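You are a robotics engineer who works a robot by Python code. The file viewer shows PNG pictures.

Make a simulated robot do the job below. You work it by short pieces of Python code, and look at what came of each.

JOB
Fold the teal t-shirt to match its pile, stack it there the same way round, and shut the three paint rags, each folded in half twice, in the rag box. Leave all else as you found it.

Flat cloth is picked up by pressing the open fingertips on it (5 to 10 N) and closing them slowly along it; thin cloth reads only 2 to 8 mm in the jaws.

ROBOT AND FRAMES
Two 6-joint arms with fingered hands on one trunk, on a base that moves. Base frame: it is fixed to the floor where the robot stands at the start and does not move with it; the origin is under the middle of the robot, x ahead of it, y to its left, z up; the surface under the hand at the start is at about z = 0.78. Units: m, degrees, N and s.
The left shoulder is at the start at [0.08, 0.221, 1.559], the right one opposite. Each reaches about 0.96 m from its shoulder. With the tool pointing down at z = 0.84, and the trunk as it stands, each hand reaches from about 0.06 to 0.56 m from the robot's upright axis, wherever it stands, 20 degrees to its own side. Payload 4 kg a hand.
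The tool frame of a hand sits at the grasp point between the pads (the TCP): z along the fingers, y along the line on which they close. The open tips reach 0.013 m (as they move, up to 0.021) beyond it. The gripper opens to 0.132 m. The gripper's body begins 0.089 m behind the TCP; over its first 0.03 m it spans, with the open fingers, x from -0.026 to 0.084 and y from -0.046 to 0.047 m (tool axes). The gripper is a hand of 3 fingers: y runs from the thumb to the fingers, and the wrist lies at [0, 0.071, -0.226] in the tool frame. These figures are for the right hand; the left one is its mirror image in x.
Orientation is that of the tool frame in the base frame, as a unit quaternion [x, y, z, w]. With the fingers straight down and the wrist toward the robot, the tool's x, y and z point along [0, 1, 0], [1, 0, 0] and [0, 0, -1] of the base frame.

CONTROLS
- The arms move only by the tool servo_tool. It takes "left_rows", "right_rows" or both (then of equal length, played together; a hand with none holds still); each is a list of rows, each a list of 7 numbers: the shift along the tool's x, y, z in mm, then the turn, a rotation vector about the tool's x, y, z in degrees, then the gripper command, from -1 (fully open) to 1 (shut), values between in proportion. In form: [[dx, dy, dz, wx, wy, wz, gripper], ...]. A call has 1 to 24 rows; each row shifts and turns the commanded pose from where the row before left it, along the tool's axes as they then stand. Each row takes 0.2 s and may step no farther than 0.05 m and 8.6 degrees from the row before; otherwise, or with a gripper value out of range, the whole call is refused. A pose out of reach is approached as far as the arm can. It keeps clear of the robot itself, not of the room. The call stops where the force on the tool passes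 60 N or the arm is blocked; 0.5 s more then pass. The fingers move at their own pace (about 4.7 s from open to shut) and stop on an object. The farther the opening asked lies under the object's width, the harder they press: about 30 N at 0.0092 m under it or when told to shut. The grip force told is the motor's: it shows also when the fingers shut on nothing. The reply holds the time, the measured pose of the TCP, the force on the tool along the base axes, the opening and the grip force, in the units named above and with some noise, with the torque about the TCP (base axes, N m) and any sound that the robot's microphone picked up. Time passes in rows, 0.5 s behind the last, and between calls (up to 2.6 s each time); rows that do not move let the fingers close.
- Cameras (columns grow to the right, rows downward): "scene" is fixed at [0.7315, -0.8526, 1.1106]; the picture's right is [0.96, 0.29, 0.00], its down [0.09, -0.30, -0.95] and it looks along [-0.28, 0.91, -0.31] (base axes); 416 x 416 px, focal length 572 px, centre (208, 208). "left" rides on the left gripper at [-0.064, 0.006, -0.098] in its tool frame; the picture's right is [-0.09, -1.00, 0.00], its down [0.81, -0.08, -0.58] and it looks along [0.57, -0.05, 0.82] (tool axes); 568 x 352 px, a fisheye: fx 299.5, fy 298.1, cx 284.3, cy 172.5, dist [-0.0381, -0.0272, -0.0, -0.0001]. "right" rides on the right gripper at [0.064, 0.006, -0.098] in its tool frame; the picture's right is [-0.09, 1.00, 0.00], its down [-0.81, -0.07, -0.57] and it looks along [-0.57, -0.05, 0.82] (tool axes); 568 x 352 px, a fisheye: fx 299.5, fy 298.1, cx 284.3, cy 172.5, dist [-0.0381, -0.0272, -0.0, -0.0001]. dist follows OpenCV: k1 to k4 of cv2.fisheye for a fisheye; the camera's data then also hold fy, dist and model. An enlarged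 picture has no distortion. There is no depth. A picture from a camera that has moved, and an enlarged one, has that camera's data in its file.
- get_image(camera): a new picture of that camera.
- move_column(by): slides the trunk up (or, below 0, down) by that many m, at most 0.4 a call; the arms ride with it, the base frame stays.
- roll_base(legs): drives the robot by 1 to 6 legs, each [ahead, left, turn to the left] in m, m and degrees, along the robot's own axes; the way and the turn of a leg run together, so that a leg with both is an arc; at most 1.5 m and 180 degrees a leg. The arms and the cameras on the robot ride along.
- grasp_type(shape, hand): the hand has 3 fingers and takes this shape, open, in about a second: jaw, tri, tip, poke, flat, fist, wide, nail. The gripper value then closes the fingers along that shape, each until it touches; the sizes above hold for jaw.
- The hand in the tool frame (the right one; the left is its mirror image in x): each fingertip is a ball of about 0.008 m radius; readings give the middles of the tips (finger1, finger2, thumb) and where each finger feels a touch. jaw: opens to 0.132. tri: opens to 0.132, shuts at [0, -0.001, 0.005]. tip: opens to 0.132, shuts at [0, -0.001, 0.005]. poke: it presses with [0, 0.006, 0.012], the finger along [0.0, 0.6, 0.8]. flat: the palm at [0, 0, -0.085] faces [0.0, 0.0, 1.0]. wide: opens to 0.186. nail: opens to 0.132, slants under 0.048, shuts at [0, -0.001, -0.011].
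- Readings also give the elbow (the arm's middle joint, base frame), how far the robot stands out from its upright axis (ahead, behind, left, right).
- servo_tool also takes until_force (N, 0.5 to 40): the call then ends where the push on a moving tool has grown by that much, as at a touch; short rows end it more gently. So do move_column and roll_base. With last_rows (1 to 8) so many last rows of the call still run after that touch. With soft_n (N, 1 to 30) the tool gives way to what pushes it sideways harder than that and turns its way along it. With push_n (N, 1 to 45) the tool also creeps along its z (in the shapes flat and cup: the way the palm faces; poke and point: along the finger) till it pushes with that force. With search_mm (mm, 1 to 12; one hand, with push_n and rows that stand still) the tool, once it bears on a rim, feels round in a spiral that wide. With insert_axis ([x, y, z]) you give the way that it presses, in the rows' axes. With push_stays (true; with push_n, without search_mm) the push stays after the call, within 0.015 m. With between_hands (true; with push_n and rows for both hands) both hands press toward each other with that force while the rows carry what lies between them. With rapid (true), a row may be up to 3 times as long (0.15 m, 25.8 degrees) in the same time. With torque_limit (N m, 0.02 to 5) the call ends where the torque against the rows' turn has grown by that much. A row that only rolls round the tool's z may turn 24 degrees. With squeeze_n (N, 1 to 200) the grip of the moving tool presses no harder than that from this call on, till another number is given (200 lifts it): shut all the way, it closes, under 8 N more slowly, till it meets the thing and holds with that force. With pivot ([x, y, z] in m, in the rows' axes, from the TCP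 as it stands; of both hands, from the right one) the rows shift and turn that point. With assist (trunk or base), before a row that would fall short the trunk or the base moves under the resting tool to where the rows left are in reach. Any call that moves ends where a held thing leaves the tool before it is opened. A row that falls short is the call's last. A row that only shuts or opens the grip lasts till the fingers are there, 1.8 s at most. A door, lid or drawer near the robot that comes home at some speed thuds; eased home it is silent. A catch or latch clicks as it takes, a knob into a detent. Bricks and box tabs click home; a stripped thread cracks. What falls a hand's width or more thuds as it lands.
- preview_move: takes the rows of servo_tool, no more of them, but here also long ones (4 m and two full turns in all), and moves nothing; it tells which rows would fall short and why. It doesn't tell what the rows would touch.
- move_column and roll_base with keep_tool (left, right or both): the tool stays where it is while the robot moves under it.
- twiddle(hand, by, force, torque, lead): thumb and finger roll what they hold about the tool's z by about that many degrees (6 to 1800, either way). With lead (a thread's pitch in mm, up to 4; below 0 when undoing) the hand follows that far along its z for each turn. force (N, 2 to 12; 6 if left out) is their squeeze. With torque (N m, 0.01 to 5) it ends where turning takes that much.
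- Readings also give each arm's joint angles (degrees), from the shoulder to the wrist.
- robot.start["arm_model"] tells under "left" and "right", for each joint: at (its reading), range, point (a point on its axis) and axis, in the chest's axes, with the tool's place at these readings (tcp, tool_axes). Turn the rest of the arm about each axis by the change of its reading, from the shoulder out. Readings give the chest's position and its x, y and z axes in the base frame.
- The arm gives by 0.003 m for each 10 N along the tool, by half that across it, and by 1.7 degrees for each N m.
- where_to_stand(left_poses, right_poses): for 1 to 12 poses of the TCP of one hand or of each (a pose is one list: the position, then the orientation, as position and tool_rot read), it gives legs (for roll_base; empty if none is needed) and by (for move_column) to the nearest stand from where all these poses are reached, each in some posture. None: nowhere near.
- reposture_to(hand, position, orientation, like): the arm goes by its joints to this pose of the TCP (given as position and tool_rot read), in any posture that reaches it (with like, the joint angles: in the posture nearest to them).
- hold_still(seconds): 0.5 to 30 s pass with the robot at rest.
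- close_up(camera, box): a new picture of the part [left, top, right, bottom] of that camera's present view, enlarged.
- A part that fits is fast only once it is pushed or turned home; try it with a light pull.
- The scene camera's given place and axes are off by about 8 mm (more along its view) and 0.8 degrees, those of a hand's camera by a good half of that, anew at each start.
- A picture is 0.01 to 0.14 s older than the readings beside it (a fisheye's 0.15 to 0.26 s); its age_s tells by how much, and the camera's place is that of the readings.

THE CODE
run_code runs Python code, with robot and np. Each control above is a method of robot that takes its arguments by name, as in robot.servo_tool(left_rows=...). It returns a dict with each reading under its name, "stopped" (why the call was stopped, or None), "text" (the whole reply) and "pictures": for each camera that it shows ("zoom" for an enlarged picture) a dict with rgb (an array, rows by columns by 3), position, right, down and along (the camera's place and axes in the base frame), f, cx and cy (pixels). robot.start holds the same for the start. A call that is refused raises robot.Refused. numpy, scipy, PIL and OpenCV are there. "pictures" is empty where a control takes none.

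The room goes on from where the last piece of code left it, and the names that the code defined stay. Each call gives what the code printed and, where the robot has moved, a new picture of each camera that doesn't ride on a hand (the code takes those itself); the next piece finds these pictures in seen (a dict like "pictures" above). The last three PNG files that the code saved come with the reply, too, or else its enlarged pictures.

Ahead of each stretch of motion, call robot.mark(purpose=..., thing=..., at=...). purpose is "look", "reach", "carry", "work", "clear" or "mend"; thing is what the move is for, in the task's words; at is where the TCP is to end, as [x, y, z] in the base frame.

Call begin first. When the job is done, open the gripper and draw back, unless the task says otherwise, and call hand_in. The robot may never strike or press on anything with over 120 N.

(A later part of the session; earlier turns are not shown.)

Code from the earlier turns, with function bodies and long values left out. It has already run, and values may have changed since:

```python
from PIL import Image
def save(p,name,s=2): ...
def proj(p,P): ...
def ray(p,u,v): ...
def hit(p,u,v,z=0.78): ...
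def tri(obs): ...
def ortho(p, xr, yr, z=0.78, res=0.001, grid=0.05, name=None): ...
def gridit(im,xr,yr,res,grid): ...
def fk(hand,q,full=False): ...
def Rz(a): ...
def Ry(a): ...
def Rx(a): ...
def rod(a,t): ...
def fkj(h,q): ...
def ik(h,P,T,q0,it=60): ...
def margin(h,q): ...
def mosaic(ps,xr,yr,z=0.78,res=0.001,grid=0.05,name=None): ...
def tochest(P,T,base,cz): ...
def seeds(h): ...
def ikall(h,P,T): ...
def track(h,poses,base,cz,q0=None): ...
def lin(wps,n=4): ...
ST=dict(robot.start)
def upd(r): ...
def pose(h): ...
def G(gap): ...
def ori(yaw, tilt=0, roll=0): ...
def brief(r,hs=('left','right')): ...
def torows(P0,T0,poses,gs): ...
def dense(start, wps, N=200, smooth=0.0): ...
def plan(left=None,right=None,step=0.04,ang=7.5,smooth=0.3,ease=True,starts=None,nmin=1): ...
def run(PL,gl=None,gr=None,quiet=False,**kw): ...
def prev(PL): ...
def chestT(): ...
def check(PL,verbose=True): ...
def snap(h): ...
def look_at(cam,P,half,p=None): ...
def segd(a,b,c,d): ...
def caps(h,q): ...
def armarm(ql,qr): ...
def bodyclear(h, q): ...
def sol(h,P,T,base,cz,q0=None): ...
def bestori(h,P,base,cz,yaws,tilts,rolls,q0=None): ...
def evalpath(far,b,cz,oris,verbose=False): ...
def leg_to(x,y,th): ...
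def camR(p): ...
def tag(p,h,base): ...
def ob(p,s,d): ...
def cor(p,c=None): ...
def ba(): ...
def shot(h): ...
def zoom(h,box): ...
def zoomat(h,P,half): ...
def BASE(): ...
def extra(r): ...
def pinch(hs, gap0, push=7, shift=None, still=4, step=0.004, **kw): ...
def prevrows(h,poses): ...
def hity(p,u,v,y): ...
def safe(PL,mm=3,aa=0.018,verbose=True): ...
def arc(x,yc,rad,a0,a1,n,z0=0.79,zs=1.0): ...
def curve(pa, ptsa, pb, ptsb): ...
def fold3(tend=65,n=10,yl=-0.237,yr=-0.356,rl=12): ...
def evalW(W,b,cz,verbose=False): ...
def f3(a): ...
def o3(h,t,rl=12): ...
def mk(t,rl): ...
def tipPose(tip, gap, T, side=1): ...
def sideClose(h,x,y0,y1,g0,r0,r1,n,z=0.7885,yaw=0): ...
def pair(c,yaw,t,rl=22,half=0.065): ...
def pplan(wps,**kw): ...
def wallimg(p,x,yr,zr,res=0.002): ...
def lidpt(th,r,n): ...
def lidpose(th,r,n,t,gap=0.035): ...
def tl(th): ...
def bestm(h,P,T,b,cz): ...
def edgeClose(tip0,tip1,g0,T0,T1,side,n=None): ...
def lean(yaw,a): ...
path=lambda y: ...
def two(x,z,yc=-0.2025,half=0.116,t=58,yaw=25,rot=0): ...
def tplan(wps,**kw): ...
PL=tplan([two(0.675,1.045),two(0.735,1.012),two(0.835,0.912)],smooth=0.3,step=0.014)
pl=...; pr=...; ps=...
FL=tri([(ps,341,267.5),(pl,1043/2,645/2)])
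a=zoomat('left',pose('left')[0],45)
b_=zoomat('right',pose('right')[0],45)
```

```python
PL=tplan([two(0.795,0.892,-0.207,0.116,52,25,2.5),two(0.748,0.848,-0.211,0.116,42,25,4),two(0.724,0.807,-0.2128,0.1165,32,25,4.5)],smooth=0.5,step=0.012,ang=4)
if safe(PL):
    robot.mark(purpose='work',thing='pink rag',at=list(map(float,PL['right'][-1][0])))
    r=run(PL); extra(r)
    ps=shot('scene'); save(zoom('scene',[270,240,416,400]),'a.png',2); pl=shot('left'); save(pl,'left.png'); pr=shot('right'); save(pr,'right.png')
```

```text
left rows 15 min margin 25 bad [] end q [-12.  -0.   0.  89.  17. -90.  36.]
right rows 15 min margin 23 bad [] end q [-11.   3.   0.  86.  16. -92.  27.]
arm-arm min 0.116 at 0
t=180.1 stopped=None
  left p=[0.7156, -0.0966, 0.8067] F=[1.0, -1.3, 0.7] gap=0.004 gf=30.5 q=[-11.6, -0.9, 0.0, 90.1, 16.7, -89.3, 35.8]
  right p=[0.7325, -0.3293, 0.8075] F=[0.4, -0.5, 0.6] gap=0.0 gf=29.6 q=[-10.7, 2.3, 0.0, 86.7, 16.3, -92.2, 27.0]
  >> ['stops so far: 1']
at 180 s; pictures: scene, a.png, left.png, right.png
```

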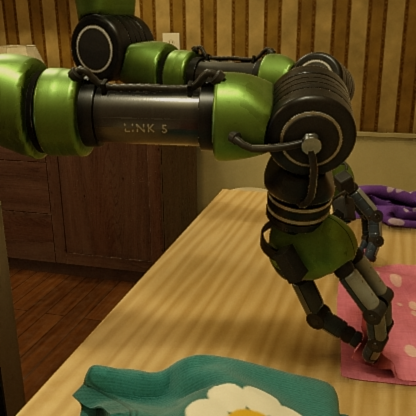

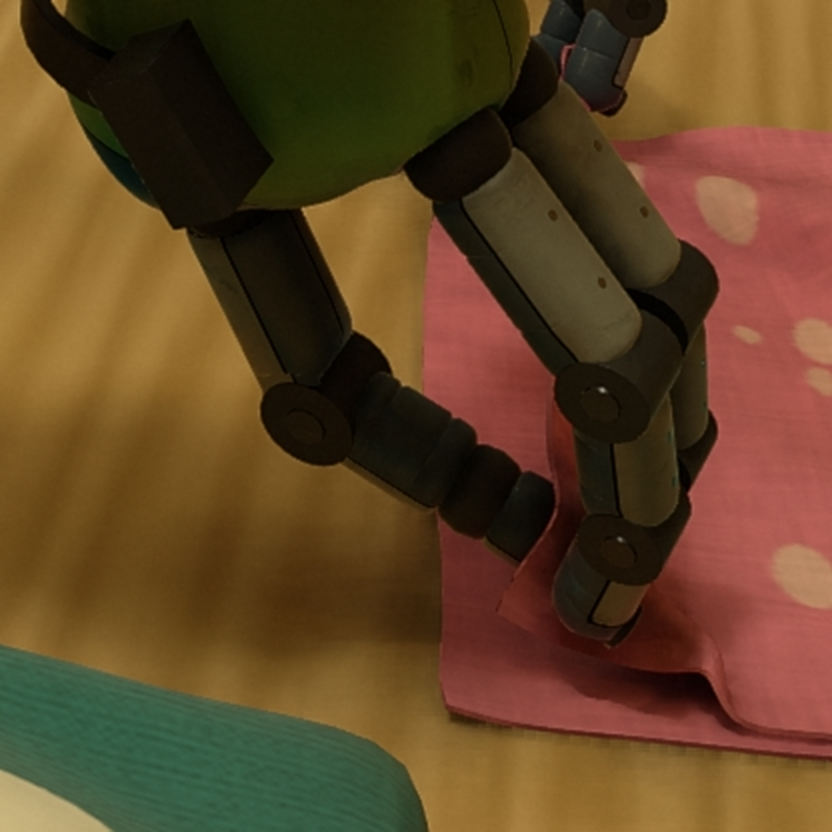

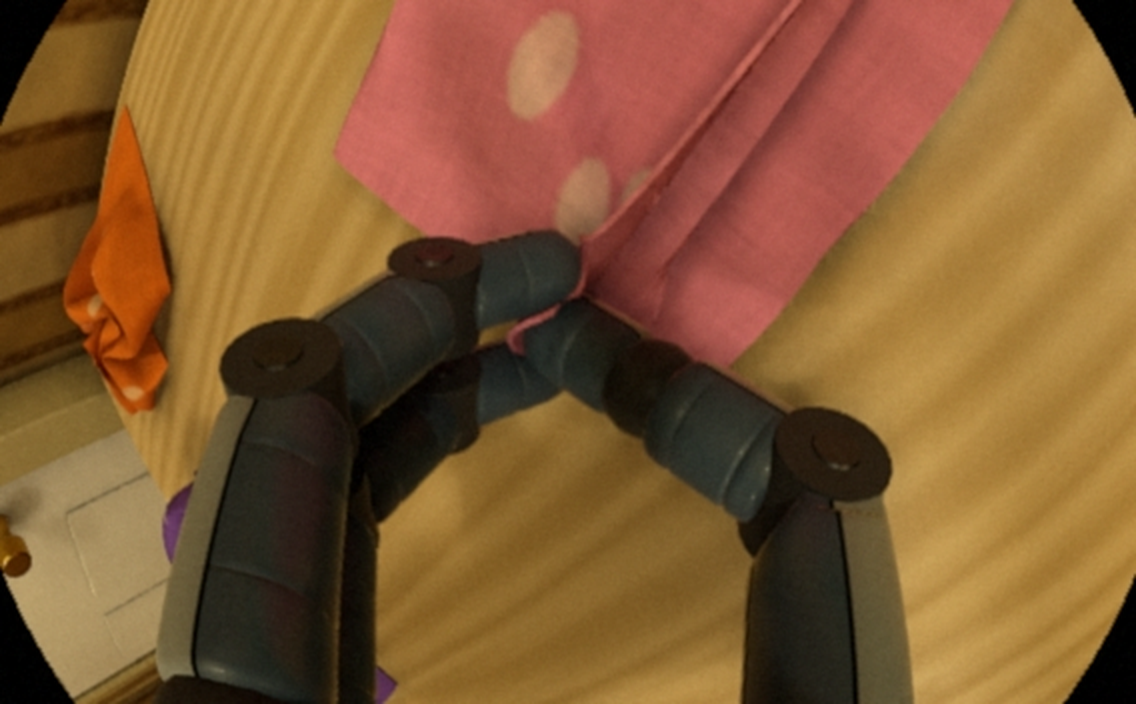

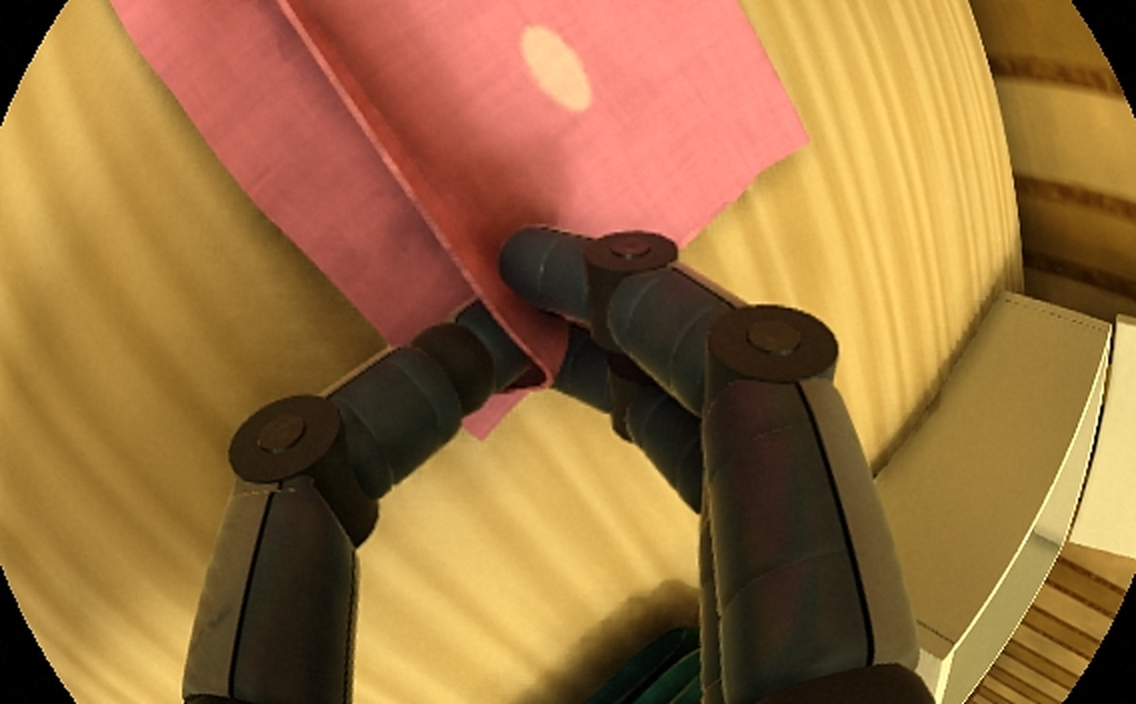

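```python
A=tplan([two(0.712,0.811,-0.2135,0.1175,32,25,4.5)],nmin=6,ease=False)
B,_=plan(left=[two(0.685,0.83,-0.215,0.122,32,25,4.5)[0],([0.69,-0.03,0.92],ori(60,30)),([0.745,0.085,0.97],ori(100,22))],
         right=[two(0.685,0.83,-0.215,0.122,32,25,4.5)[1],([0.71,-0.29,0.90],ori(-58,27)),([0.765,-0.218,0.92],ori(-85.5,20))],starts={h:A[h][-1] for h in A},smooth=0.4,step=0.03)
PL={h:A[h]+B[h] for h in A}; gs=[G(g) for g in (0.012,0.018,0.024,0.03,0.036,0.04)]+[G(0.04)]*len(B['left'])
def topview(h,xr,yr,z=0.785,res=0.0005,name='a.png',grid=0.02):
    v=[zoom(h,b_) for b_ in ([20,0,300,200],[270,0,550,200],[140,0,430,130],[170,110,400,340])]
    return mosaic(v,xr,yr,z=z,res=res,grid=grid,name=name)
if safe(PL):
    robot.mark(purpose='clear',thing='pink rag',at=[0.765,-0.218,0.92])
    r=run(PL,gl=gs,gr=gs); extra(r)
    topview('right',(0.64,0.90),(-0.42,-0.02),res=0.0004); pl=shot('left'); save(pl,'left.png'); save(zoom('scene',[290,240,416,400]),'b.png')
```

```text
left rows 19 min margin 14 bad [] end q [ 22.   5.   0. 107.  48. -98.  83.]
right rows 19 min margin 18 bad [] end q [-20.   9.   0.  95.  33. -77.  98.]
arm-arm min 0.118 at 0
t=184.6 stopped=None
  left p=[0.7445, 0.0857, 0.9705] F=[0.4, -0.2, -0.1] gap=0.0394 gf=0.1 q=[22.2, 4.5, 0.0, 108.1, 47.7, -98.3, 83.3]
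  right p=[0.7652, -0.2173, 0.9208] F=[0.0, -1.4, 0.4] gap=0.0394 gf=0.2 q=[-19.9, 9.0, 0.0, 95.5, 32.9, -76.9, 98.7]
  >> ['stops so far: 1']
at 185 s; pictures: scene, a.png, left.png, b.png
```

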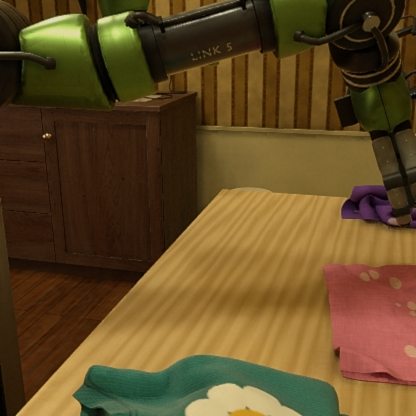

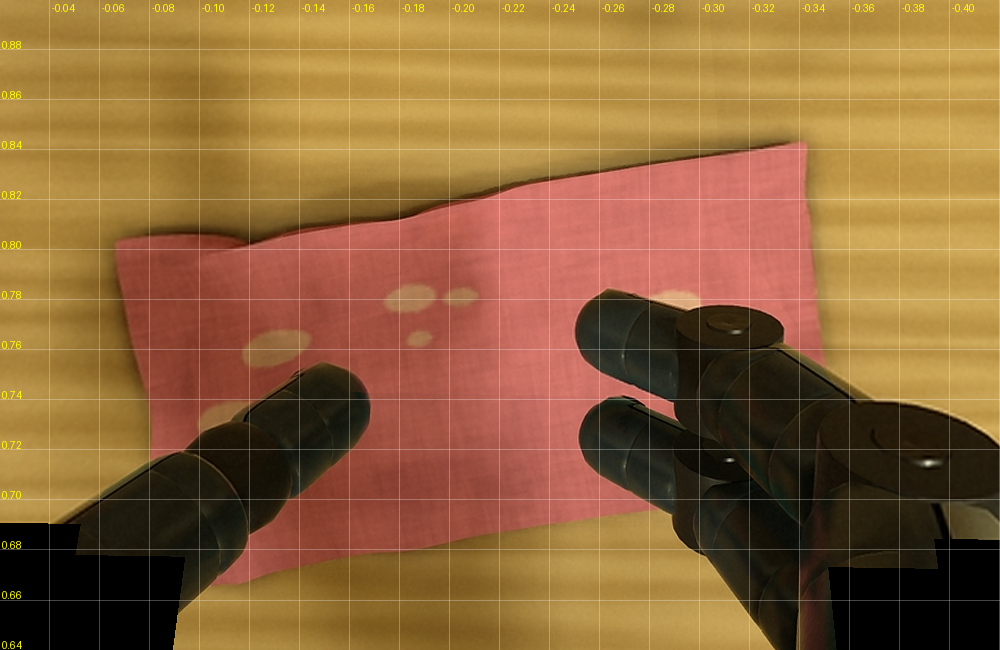

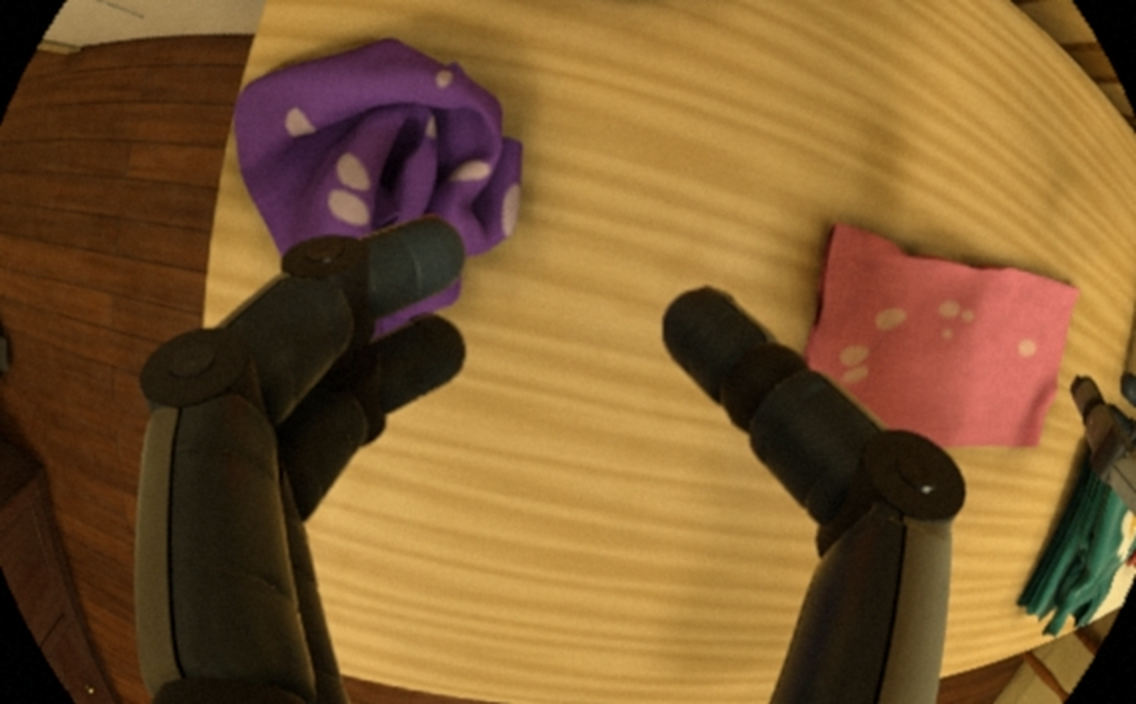

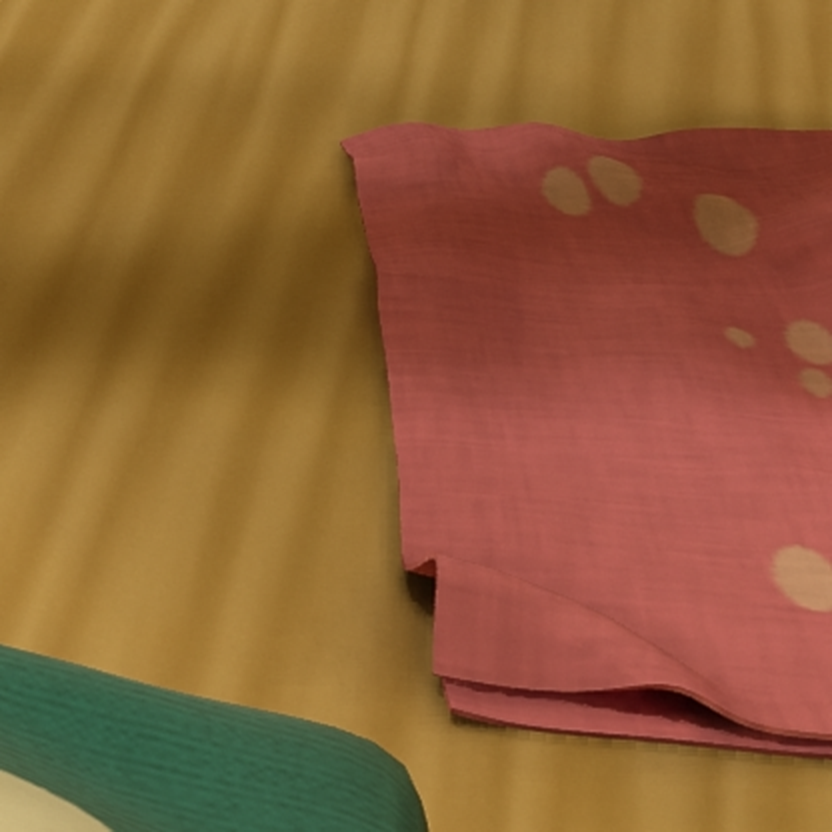

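```python
print({k:v for k,v in ST.items() if k not in('text','pictures')})
pr=shot('right'); save(pr,'a.png'); pl=shot('left'); save(pl,'b.png'); ps=shot('scene'); save(ps,'c.png')
```

```text
{'stopped': None, 'time': 184.6, 'left_position': [0.7445, 0.0857, 0.9705], 'left_tool_rot': [-0.088, 0.978, -0.015, 0.189], 'left_wrist_force': [0.4, -0.2, -0.1], 'left_moment': [0.02, 0.06, 0.03], 'left_finger_gap': 0.0394, 'left_finger_force': 0.1, 'left_shape': 'jaw', 'left_fingertips': [[-0.0123, 0.0276, 0.0058], [0.0121, 0.0285, 0.0048], [-0.0006, -0.0284, 0.0043]], 'left_joint angles': [22.2, 4.5, 0.0, 108.1, 47.7, -98.3, 83.3], 'left_elbow': [0.341, 0.028, 1.08], 'right_position': [0.7652, -0.2173, 0.9208], 'right_tool_rot': [0.984, 0.039, 0.174, 0.005], 'right_wrist_force': [0.0, -1.4, 0.4], 'right_moment': [0.2, -0.01, 0.06], 'right_finger_gap': 0.0394, 'right_finger_force': 0.2, 'right_shape': 'jaw', 'right_fingertips': [[0.0114, 0.0279, 0.0052], [-0.0118, 0.0268, 0.0051], [-0.0004, -0.0292, 0.0039]], 'right_joint angles': [-19.9, 9.0, 0.0, 95.5, 32.9, -76.9, 98.7], 'right_elbow': [0.371, -0.406, 1.086], 'trunk travel left (down, up)': [-0.703, 0.137], 'robot x, y, heading': [0.1967, -0.2176, 0.5], 'stands out': [0.61, 0.29, 0.44, 0.31], 'chest position': [0.2026, -0.2182, 1.4507], 'chest axes': [[1.0, 0.0044, -0.002], [-0.0044, 1.0, -0.0005], [0.002, 0.0005, 1.0]], 'arm_model': {'left': {'at': [-15.12, 35.81, 0.0, 38.78, 10.47, -113.18, 15.83], 'range': [[-107.0, 107.0], [-66.0, 124.0], [0.0, 0.0], [16.0, 147.0], [-164.0, 164.0], [-115.0, 115.0], [-172.0, 172.0]], 'point': [[0.0752, 0.2224, 0.1038], [0.0755, 0.2223, 0.0002], [0.1393, 0.205, -0.0909], [0.3179, 0.1567, -0.281], [0.4102, 0.1318, -0.3464], [0.6268, 0.0732, -0.4075], [0.582, 0.0732, -0.4613]], 'axis': [[-0.0029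, 0.0009, 1.0], [-0.2609, -0.9654, 0.0001], [0.0, 0.0, 0.0], [-0.2609, -0.9654, 0.0001], [-0.9314, 0.2518, 0.2628], [-0.2104, -0.9617, 0.1755], [0.6396, 0.0004, 0.7687]], 'slides': [False, False, False, False, False, False, False], 'tcp': [0.557, 0.073, -0.6334], 'tool_axes': [[0.0008, 1.0, -0.0011], [1.0, -0.0008, 0.0041], [0.0041, -0.0011, -1.0]]}, 'right': {'at': [25.53, 17.1, 0.0, 61.28, -17.69, -114.32, -27.62], 'range': [[-107.0, 107.0], [-66.0, 124.0], [0.0, 0.0], [16.0, 147.0], [-164.0, 164.0], [-115.0, 115.0], [-172.0, 172.0]], 'point': [[0.0752, -0.2193, 0.1042], [0.0755, -0.2194, 0.0006], [0.1057, -0.2338, -0.1069], [0.2088, -0.2829, -0.3463], [0.2988, -0.3258, -0.4052], [0.5044, -0.4241, -0.4513], [0.4597, -0.4242, -0.5052]], 'axis': [[0.0029, -0.0009, -1.0], [-0.431, -0.9023, -0.0004], [0.0, 0.0, 0.0], [-0.431, -0.9023, -0.0004], [0.8844, -0.4224, -0.1985], [-0.3562, -0.8858, 0.2975], [-0.6389, -0.0014, -0.7693]], 'slides': [False, False, False, False, False, False, False], 'tcp': [0.4349, -0.4244, -0.6773], 'tool_axes': [[-0.0005, 1.0, -0.0014], [1.0, 0.0005, 0.0051], [0.0051, -0.0014, -1.0]]}}, 'right hand out of reach, approached as far as the arm can': 'row 9 (row 9: the arm would meet the other arm; short by 0.011 m and 1.0 degrees)', "left joints allow a turn about the tool's z of": [20.0, -80.0], "right joints allow a turn about the tool's z of": [60.0, -60.0], 'left_mean force': [1.26, -0.19, -0.07], 'right_mean force': [0.91, -3.08, 1.71], 'left hand out of reach, approached as far as the arm can': 'row 9 (row 9: the arm would meet the other arm; short by 0.012 m and 1.0 degrees)', 'stops so far': 1, 'stopped in row 10 (left hand)': 'the arm was blocked (arm near the other arm); the commanded pose is now the measured one', 'left_touch': [None, None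, [-0.002, -0.0271, 0.0147]], 'right_touch': [None, None, [-0.0001, -0.0187, -0.0001]]}
at 185 s; pictures: a.png, b.png, c.png
```

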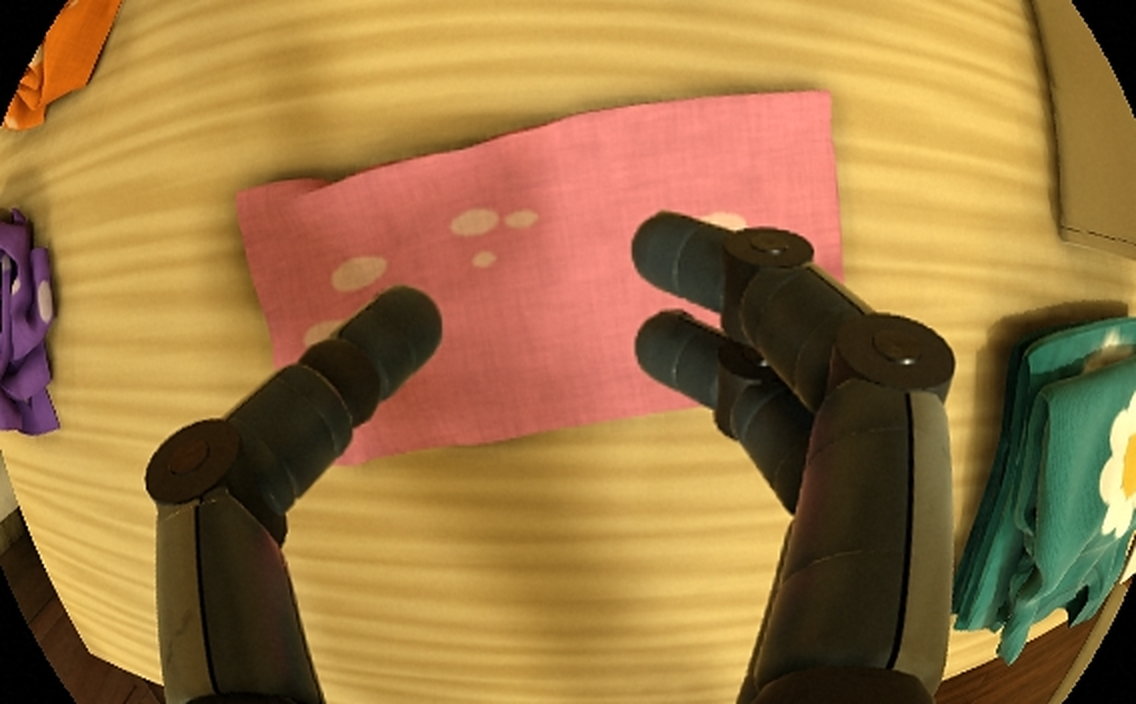

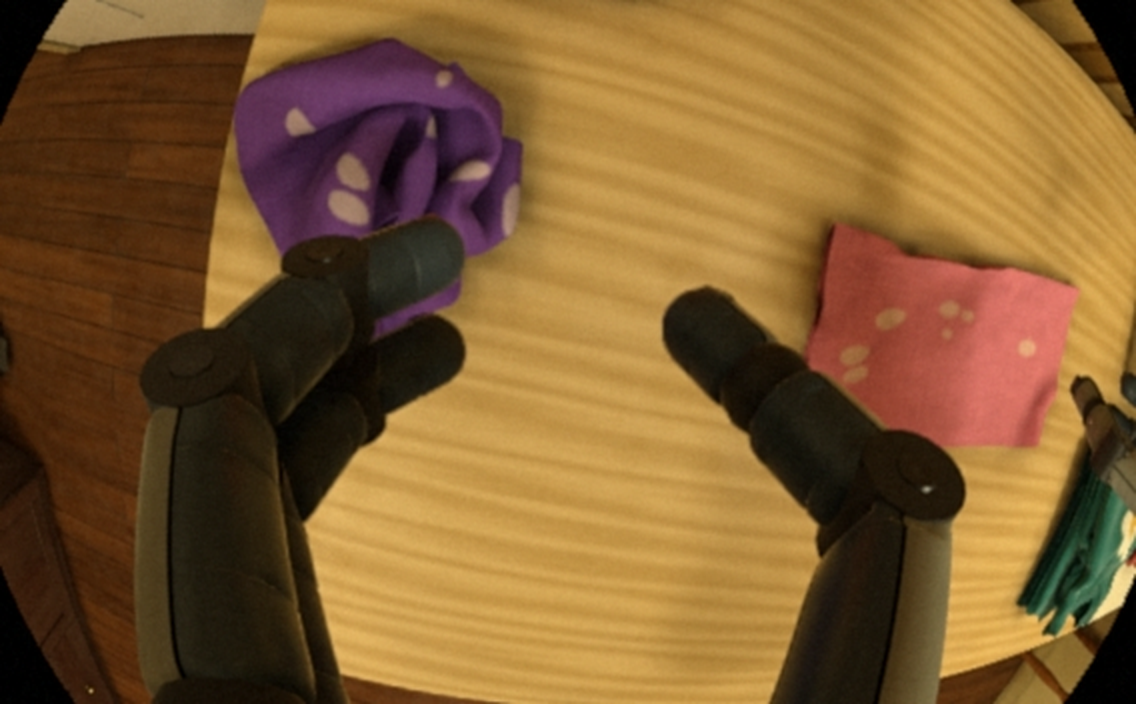

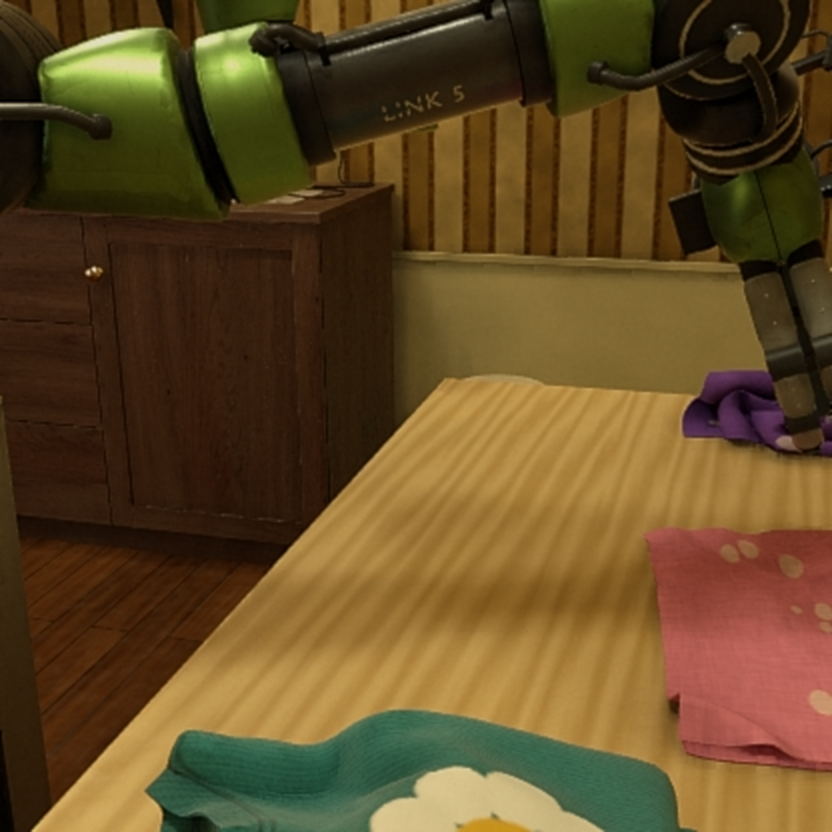

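```python
_=topview('right',(0.62,0.90),(-0.40,-0.02),z=0.785,res=0.0004,name='a.png')
for b in [(0.2,-0.22),(0.24,-0.26),(0.24,-0.30),(0.24,-0.34),(0.27,-0.30),(0.27,-0.26)]:
    for cz in (1.34,1.38,1.42,1.45):
        print(b,cz,[bestm('right',np.array([0.895,-0.69,0.81]),ori(yaw,t,rl),(b[0]+0.006,b[1],0.5),cz) for yaw,t,rl in ((-90,10,0),(-90,20,0),(-90,20,-15),(-90,10,-20),(-90,0,-25),(-90,25,-25))])
```

```text
(0.2, -0.22) 1.34 [-31, 23, 26, 25, 12, 31]
(0.2, -0.22) 1.38 [-30, 4, 30, 19, -7, 38]
(0.2, -0.22) 1.42 [-57, -18, 15, -7, -23, 30]
(0.2, -0.22) 1.45 [-99, -29, -5, -15, -30, 19]
(0.24, -0.26) 1.34 [14, 17, 21, 18, 17, 27]
(0.24, -0.26) 1.38 [20, 22, 27, 25, 25, 33]
(0.24, -0.26) 1.42 [9, 27, 33, 32, 18, 40]
(0.24, -0.26) 1.45 [-11, 14, 33, 24, -25, 41]
(0.24, -0.3) 1.34 [14, 18, 22, 19, 17, 28]
(0.24, -0.3) 1.38 [20, 23, 28, 25, 24, 34]
(0.24, -0.3) 1.42 [23, 29, 34, 32, 25, 40]
(0.24, -0.3) 1.45 [5, 26, 38, 30, 11, 45]
(0.24, -0.34) 1.34 [15, 20, 23, 19, 17, 29]
(0.24, -0.34) 1.38 [20, 24, 29, 25, 24, 35]
(0.24, -0.34) 1.42 [27, 30, 35, 32, 29, 41]
(0.24, -0.34) 1.45 [19, 33, 40, 34, 18, 46]
(0.27, -0.3) 1.34 [11, 15, 19, 16, 13, 26]
(0.27, -0.3) 1.38 [16, 20, 25, 22, 20, 32]
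(0.27, -0.3) 1.42 [22, 25, 31, 28, 27, 38]
(0.27, -0.3) 1.45 [26, 30, 36, 33, 29, 43]
(0.27, -0.26) 1.34 [10, 14, 18, 15, 13, 25]
(0.27, -0.26) 1.38 [16, 19, 24, 21, 20, 31]
(0.27, -0.26) 1.42 [22, 25, 30, 28, 28, 37]
(0.27, -0.26) 1.45 [15, 29, 35, 34, 24, 42]
at 185 s; pictures: a.png
```

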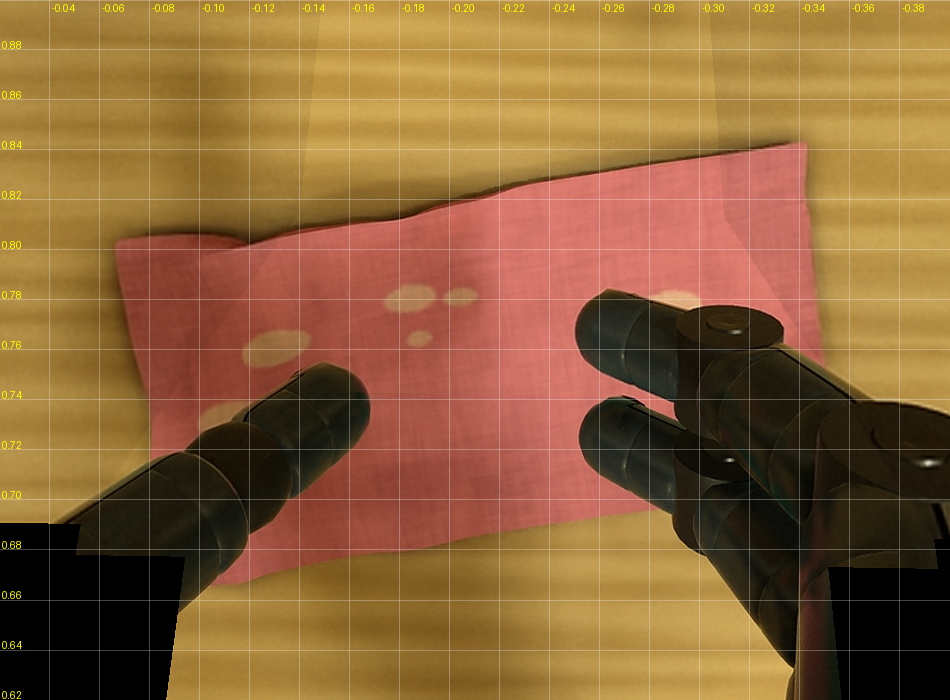

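```python
Tp=ori(-82.5,0)
PL,_=plan(right=[(np.array([0.754,-0.214,0.84]),ori(-82.5,2)),(np.array([0.754,-0.214,0.800]),Tp)],step=0.03)
if safe(PL):
    robot.mark(purpose='reach',thing='pink paint rag',at=[0.754,-0.214,0.798])
    r=run(PL)
    r=pinch(('right',),0.04,step=0.006)
    save(shot('right'),'a.png'); save(zoom('scene',[270,230,416,400]),'b.png')
```

```text
right rows 6 min margin 34 bad [] end q [-17.  22.   0.  59.  41. -76.  92.]
arm-arm min 0.195 at 0
t=186.4 stopped=None
  right p=[0.7535, -0.2143, 0.8] F=[0.2, -0.3, 0.8] gap=0.0394 gf=0.1 q=[-17.6, 21.3, 0.0, 60.3, 40.5, -76.8, 92.4]
t=191.3 stopped=None
  right p=[0.7541, -0.2142, 0.7929] F=[0.5, -1.0, 6.4] gap=0.0087 gf=29.9 q=[-17.6, 21.8, 0.0, 58.2, 40.7, -75.5, 91.3]
  >> ['stops so far: 1']
   right [[0.0129, 0.0078, 0.0028], [-0.0117, 0.0071, 0.0027], [-0.0002, -0.0043, -0.0001]]
at 191 s; pictures: scene, a.png, b.png
```

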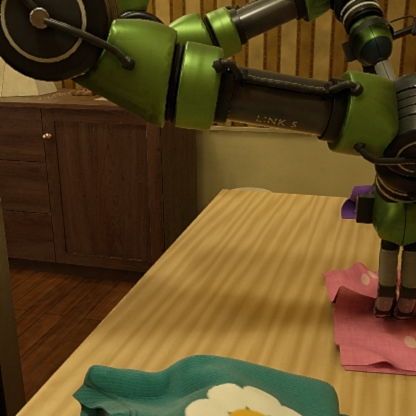

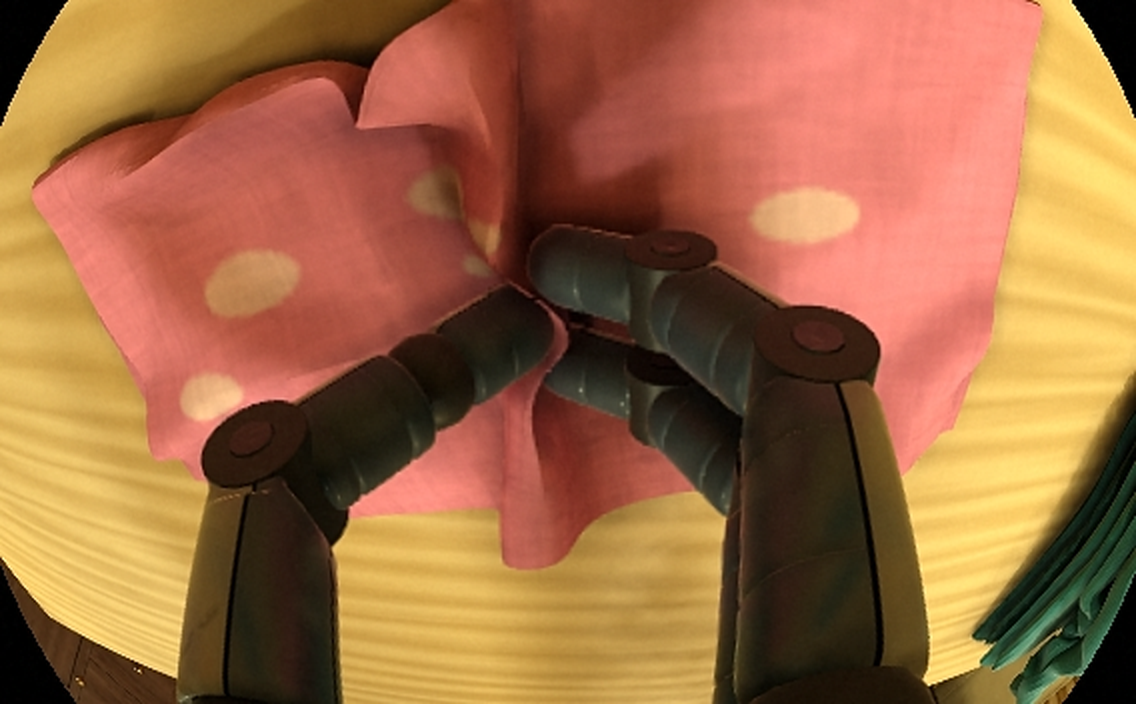

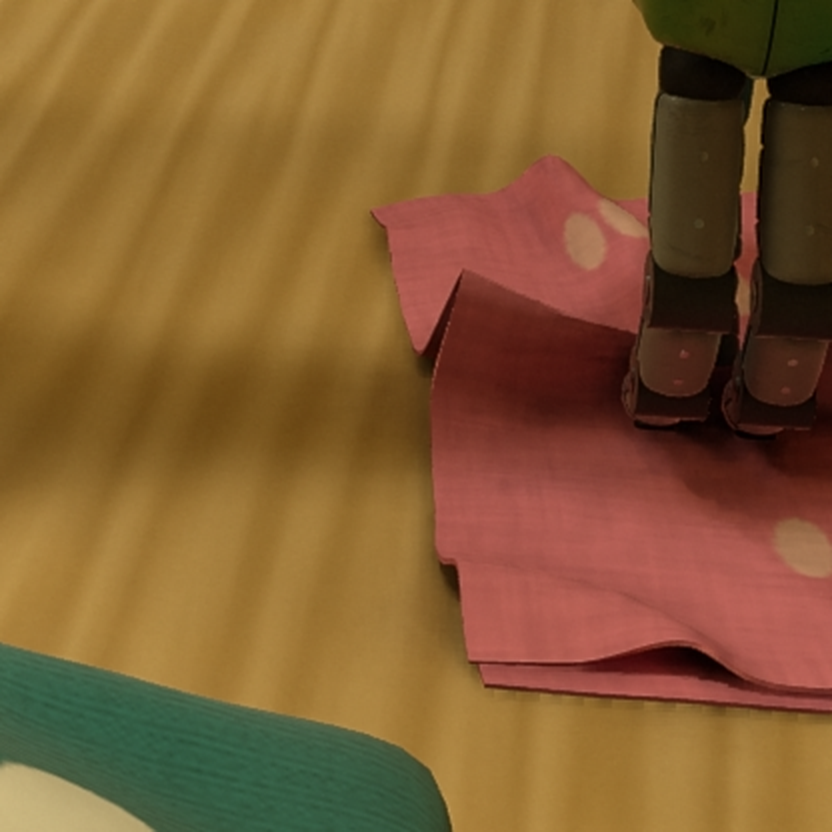

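```python
PL,_=plan(right=[(np.array([0.754,-0.214,0.86]),Tp)],step=0.015)
robot.mark(purpose='work',thing='pink paint rag',at=[0.754,-0.214,0.86])
r=run(PL)
save(shot('right'),'a.png'); save(zoom('scene',[270,220,416,390]),'b.png'); save(zoomat('left',[0.754,-0.2,0.82],90),'c.png')
```

```text
t=193.0 stopped=None
  right p=[0.7533, -0.2148, 0.8567] F=[-0.2, -0.3, -0.2] gap=0.0085 gf=30.1 q=[-17.6, 19.4, 0.0, 72.6, 39.4, -84.9, 99.2]
at 193 s; pictures: scene, a.png, b.png, c.png
```

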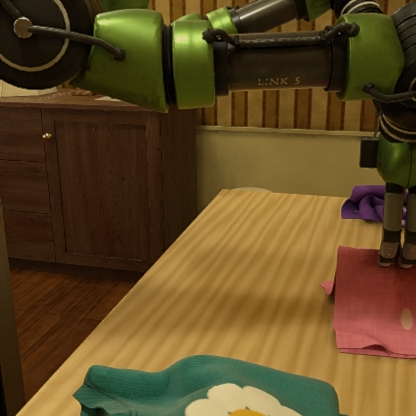

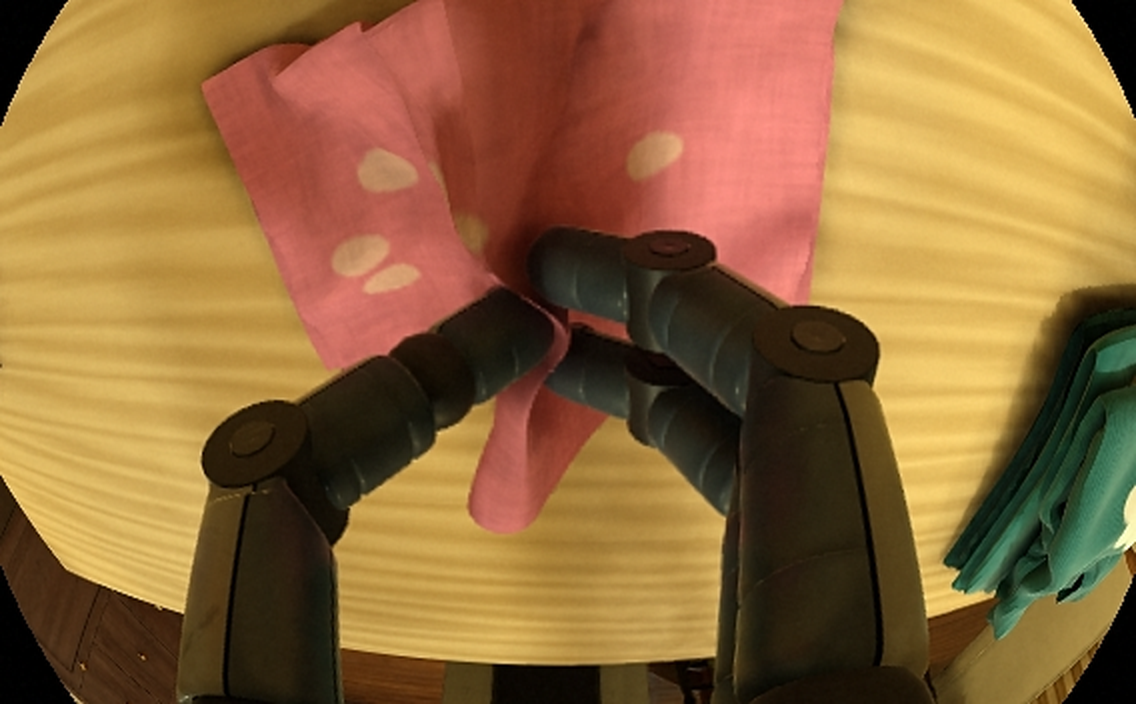

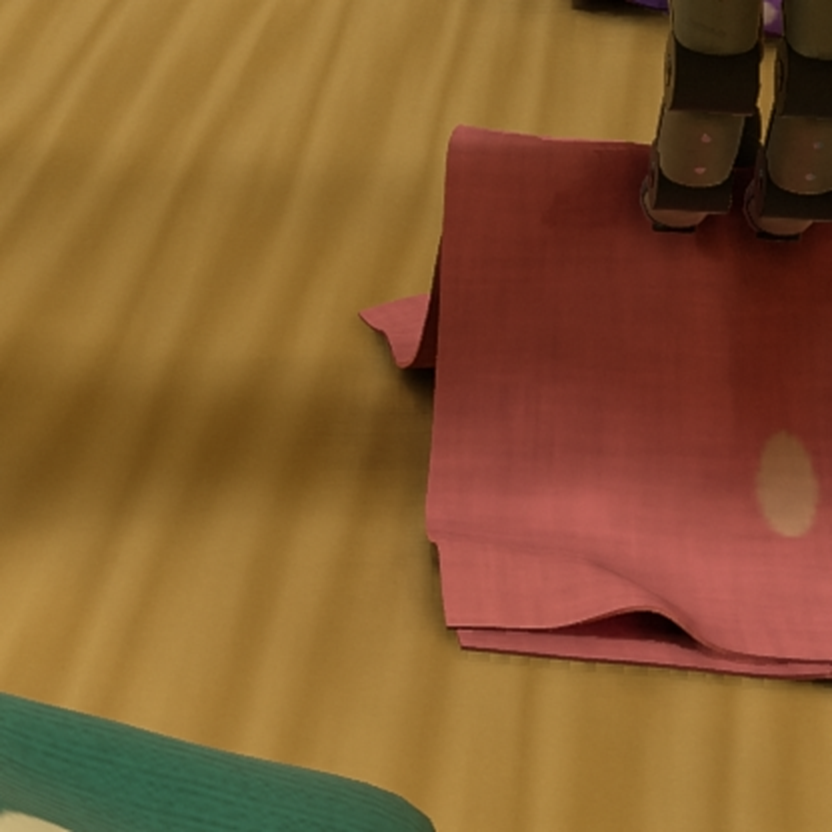

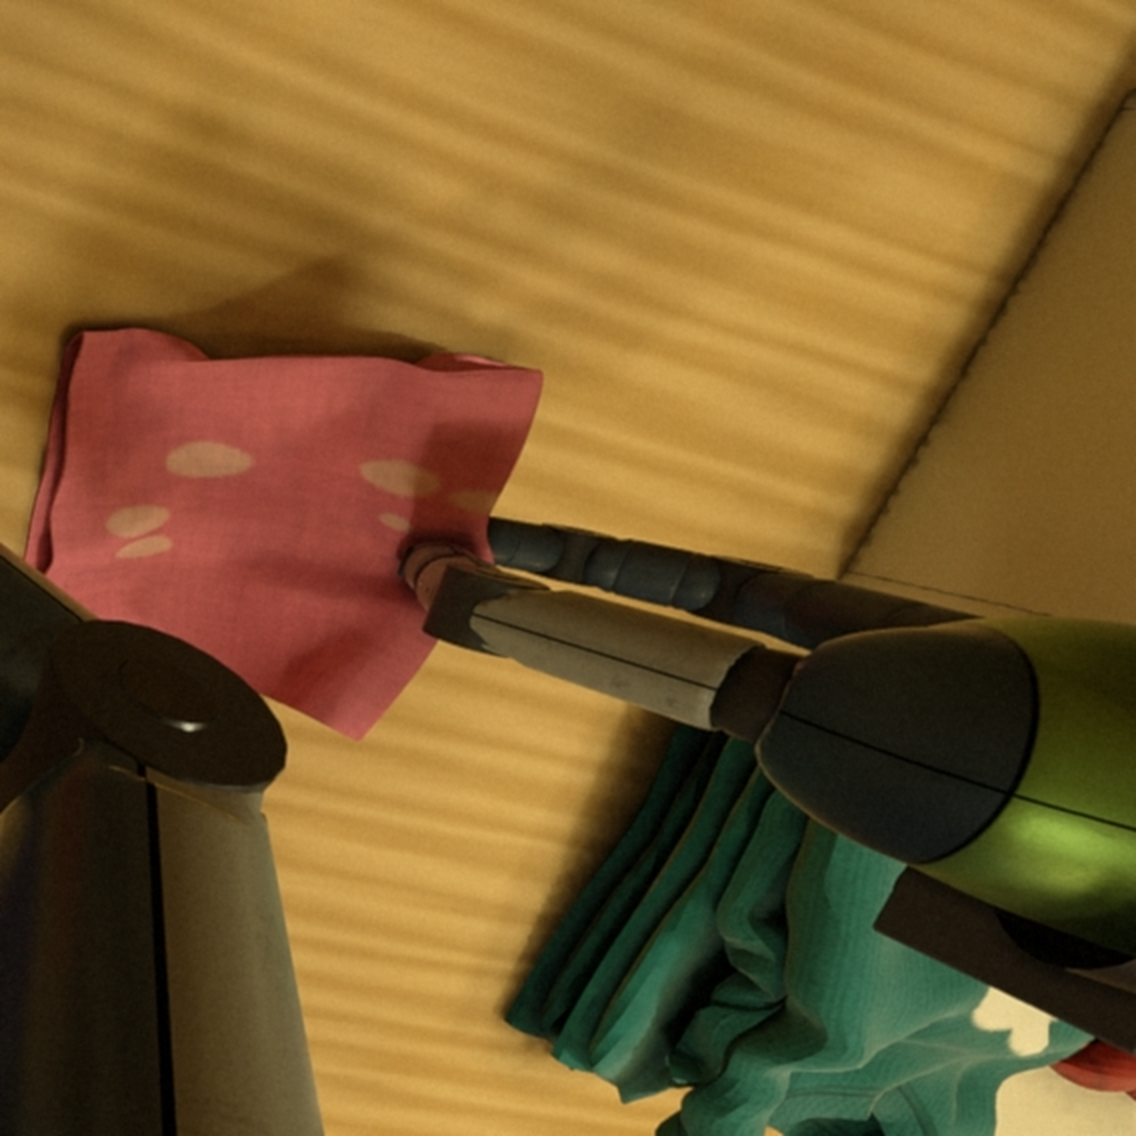

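```python
PL,_=plan(right=[(np.array([0.756,-0.216,0.93]),ori(-83,0)),(np.array([0.775,-0.25,0.965]),ori(-85,3))],step=0.02)
if safe(PL):
    robot.mark(purpose='carry',thing='pink paint rag',at=[0.775,-0.25,0.965])
    r=run(PL)
    save(shot('right'),'a.png'); save(zoom('scene',[270,130,416,330]),'b.png'); save(zoomat('left',[0.775,-0.25,0.89],90),'c.png')
```

```text
right rows 8 min margin 18 bad [] end q [-13.  21.   0.  89.  39. -97. 107.]
arm-arm min 0.196 at 3
t=195.1 stopped=None
  right p=[0.7757, -0.2501, 0.9657] F=[-0.1, -0.4, -0.6] gap=0.0085 gf=29.6 q=[-13.3, 20.6, 0.0, 89.1, 39.5, -97.9, 107.1]
at 196 s; pictures: scene, a.png, b.png, c.png
```

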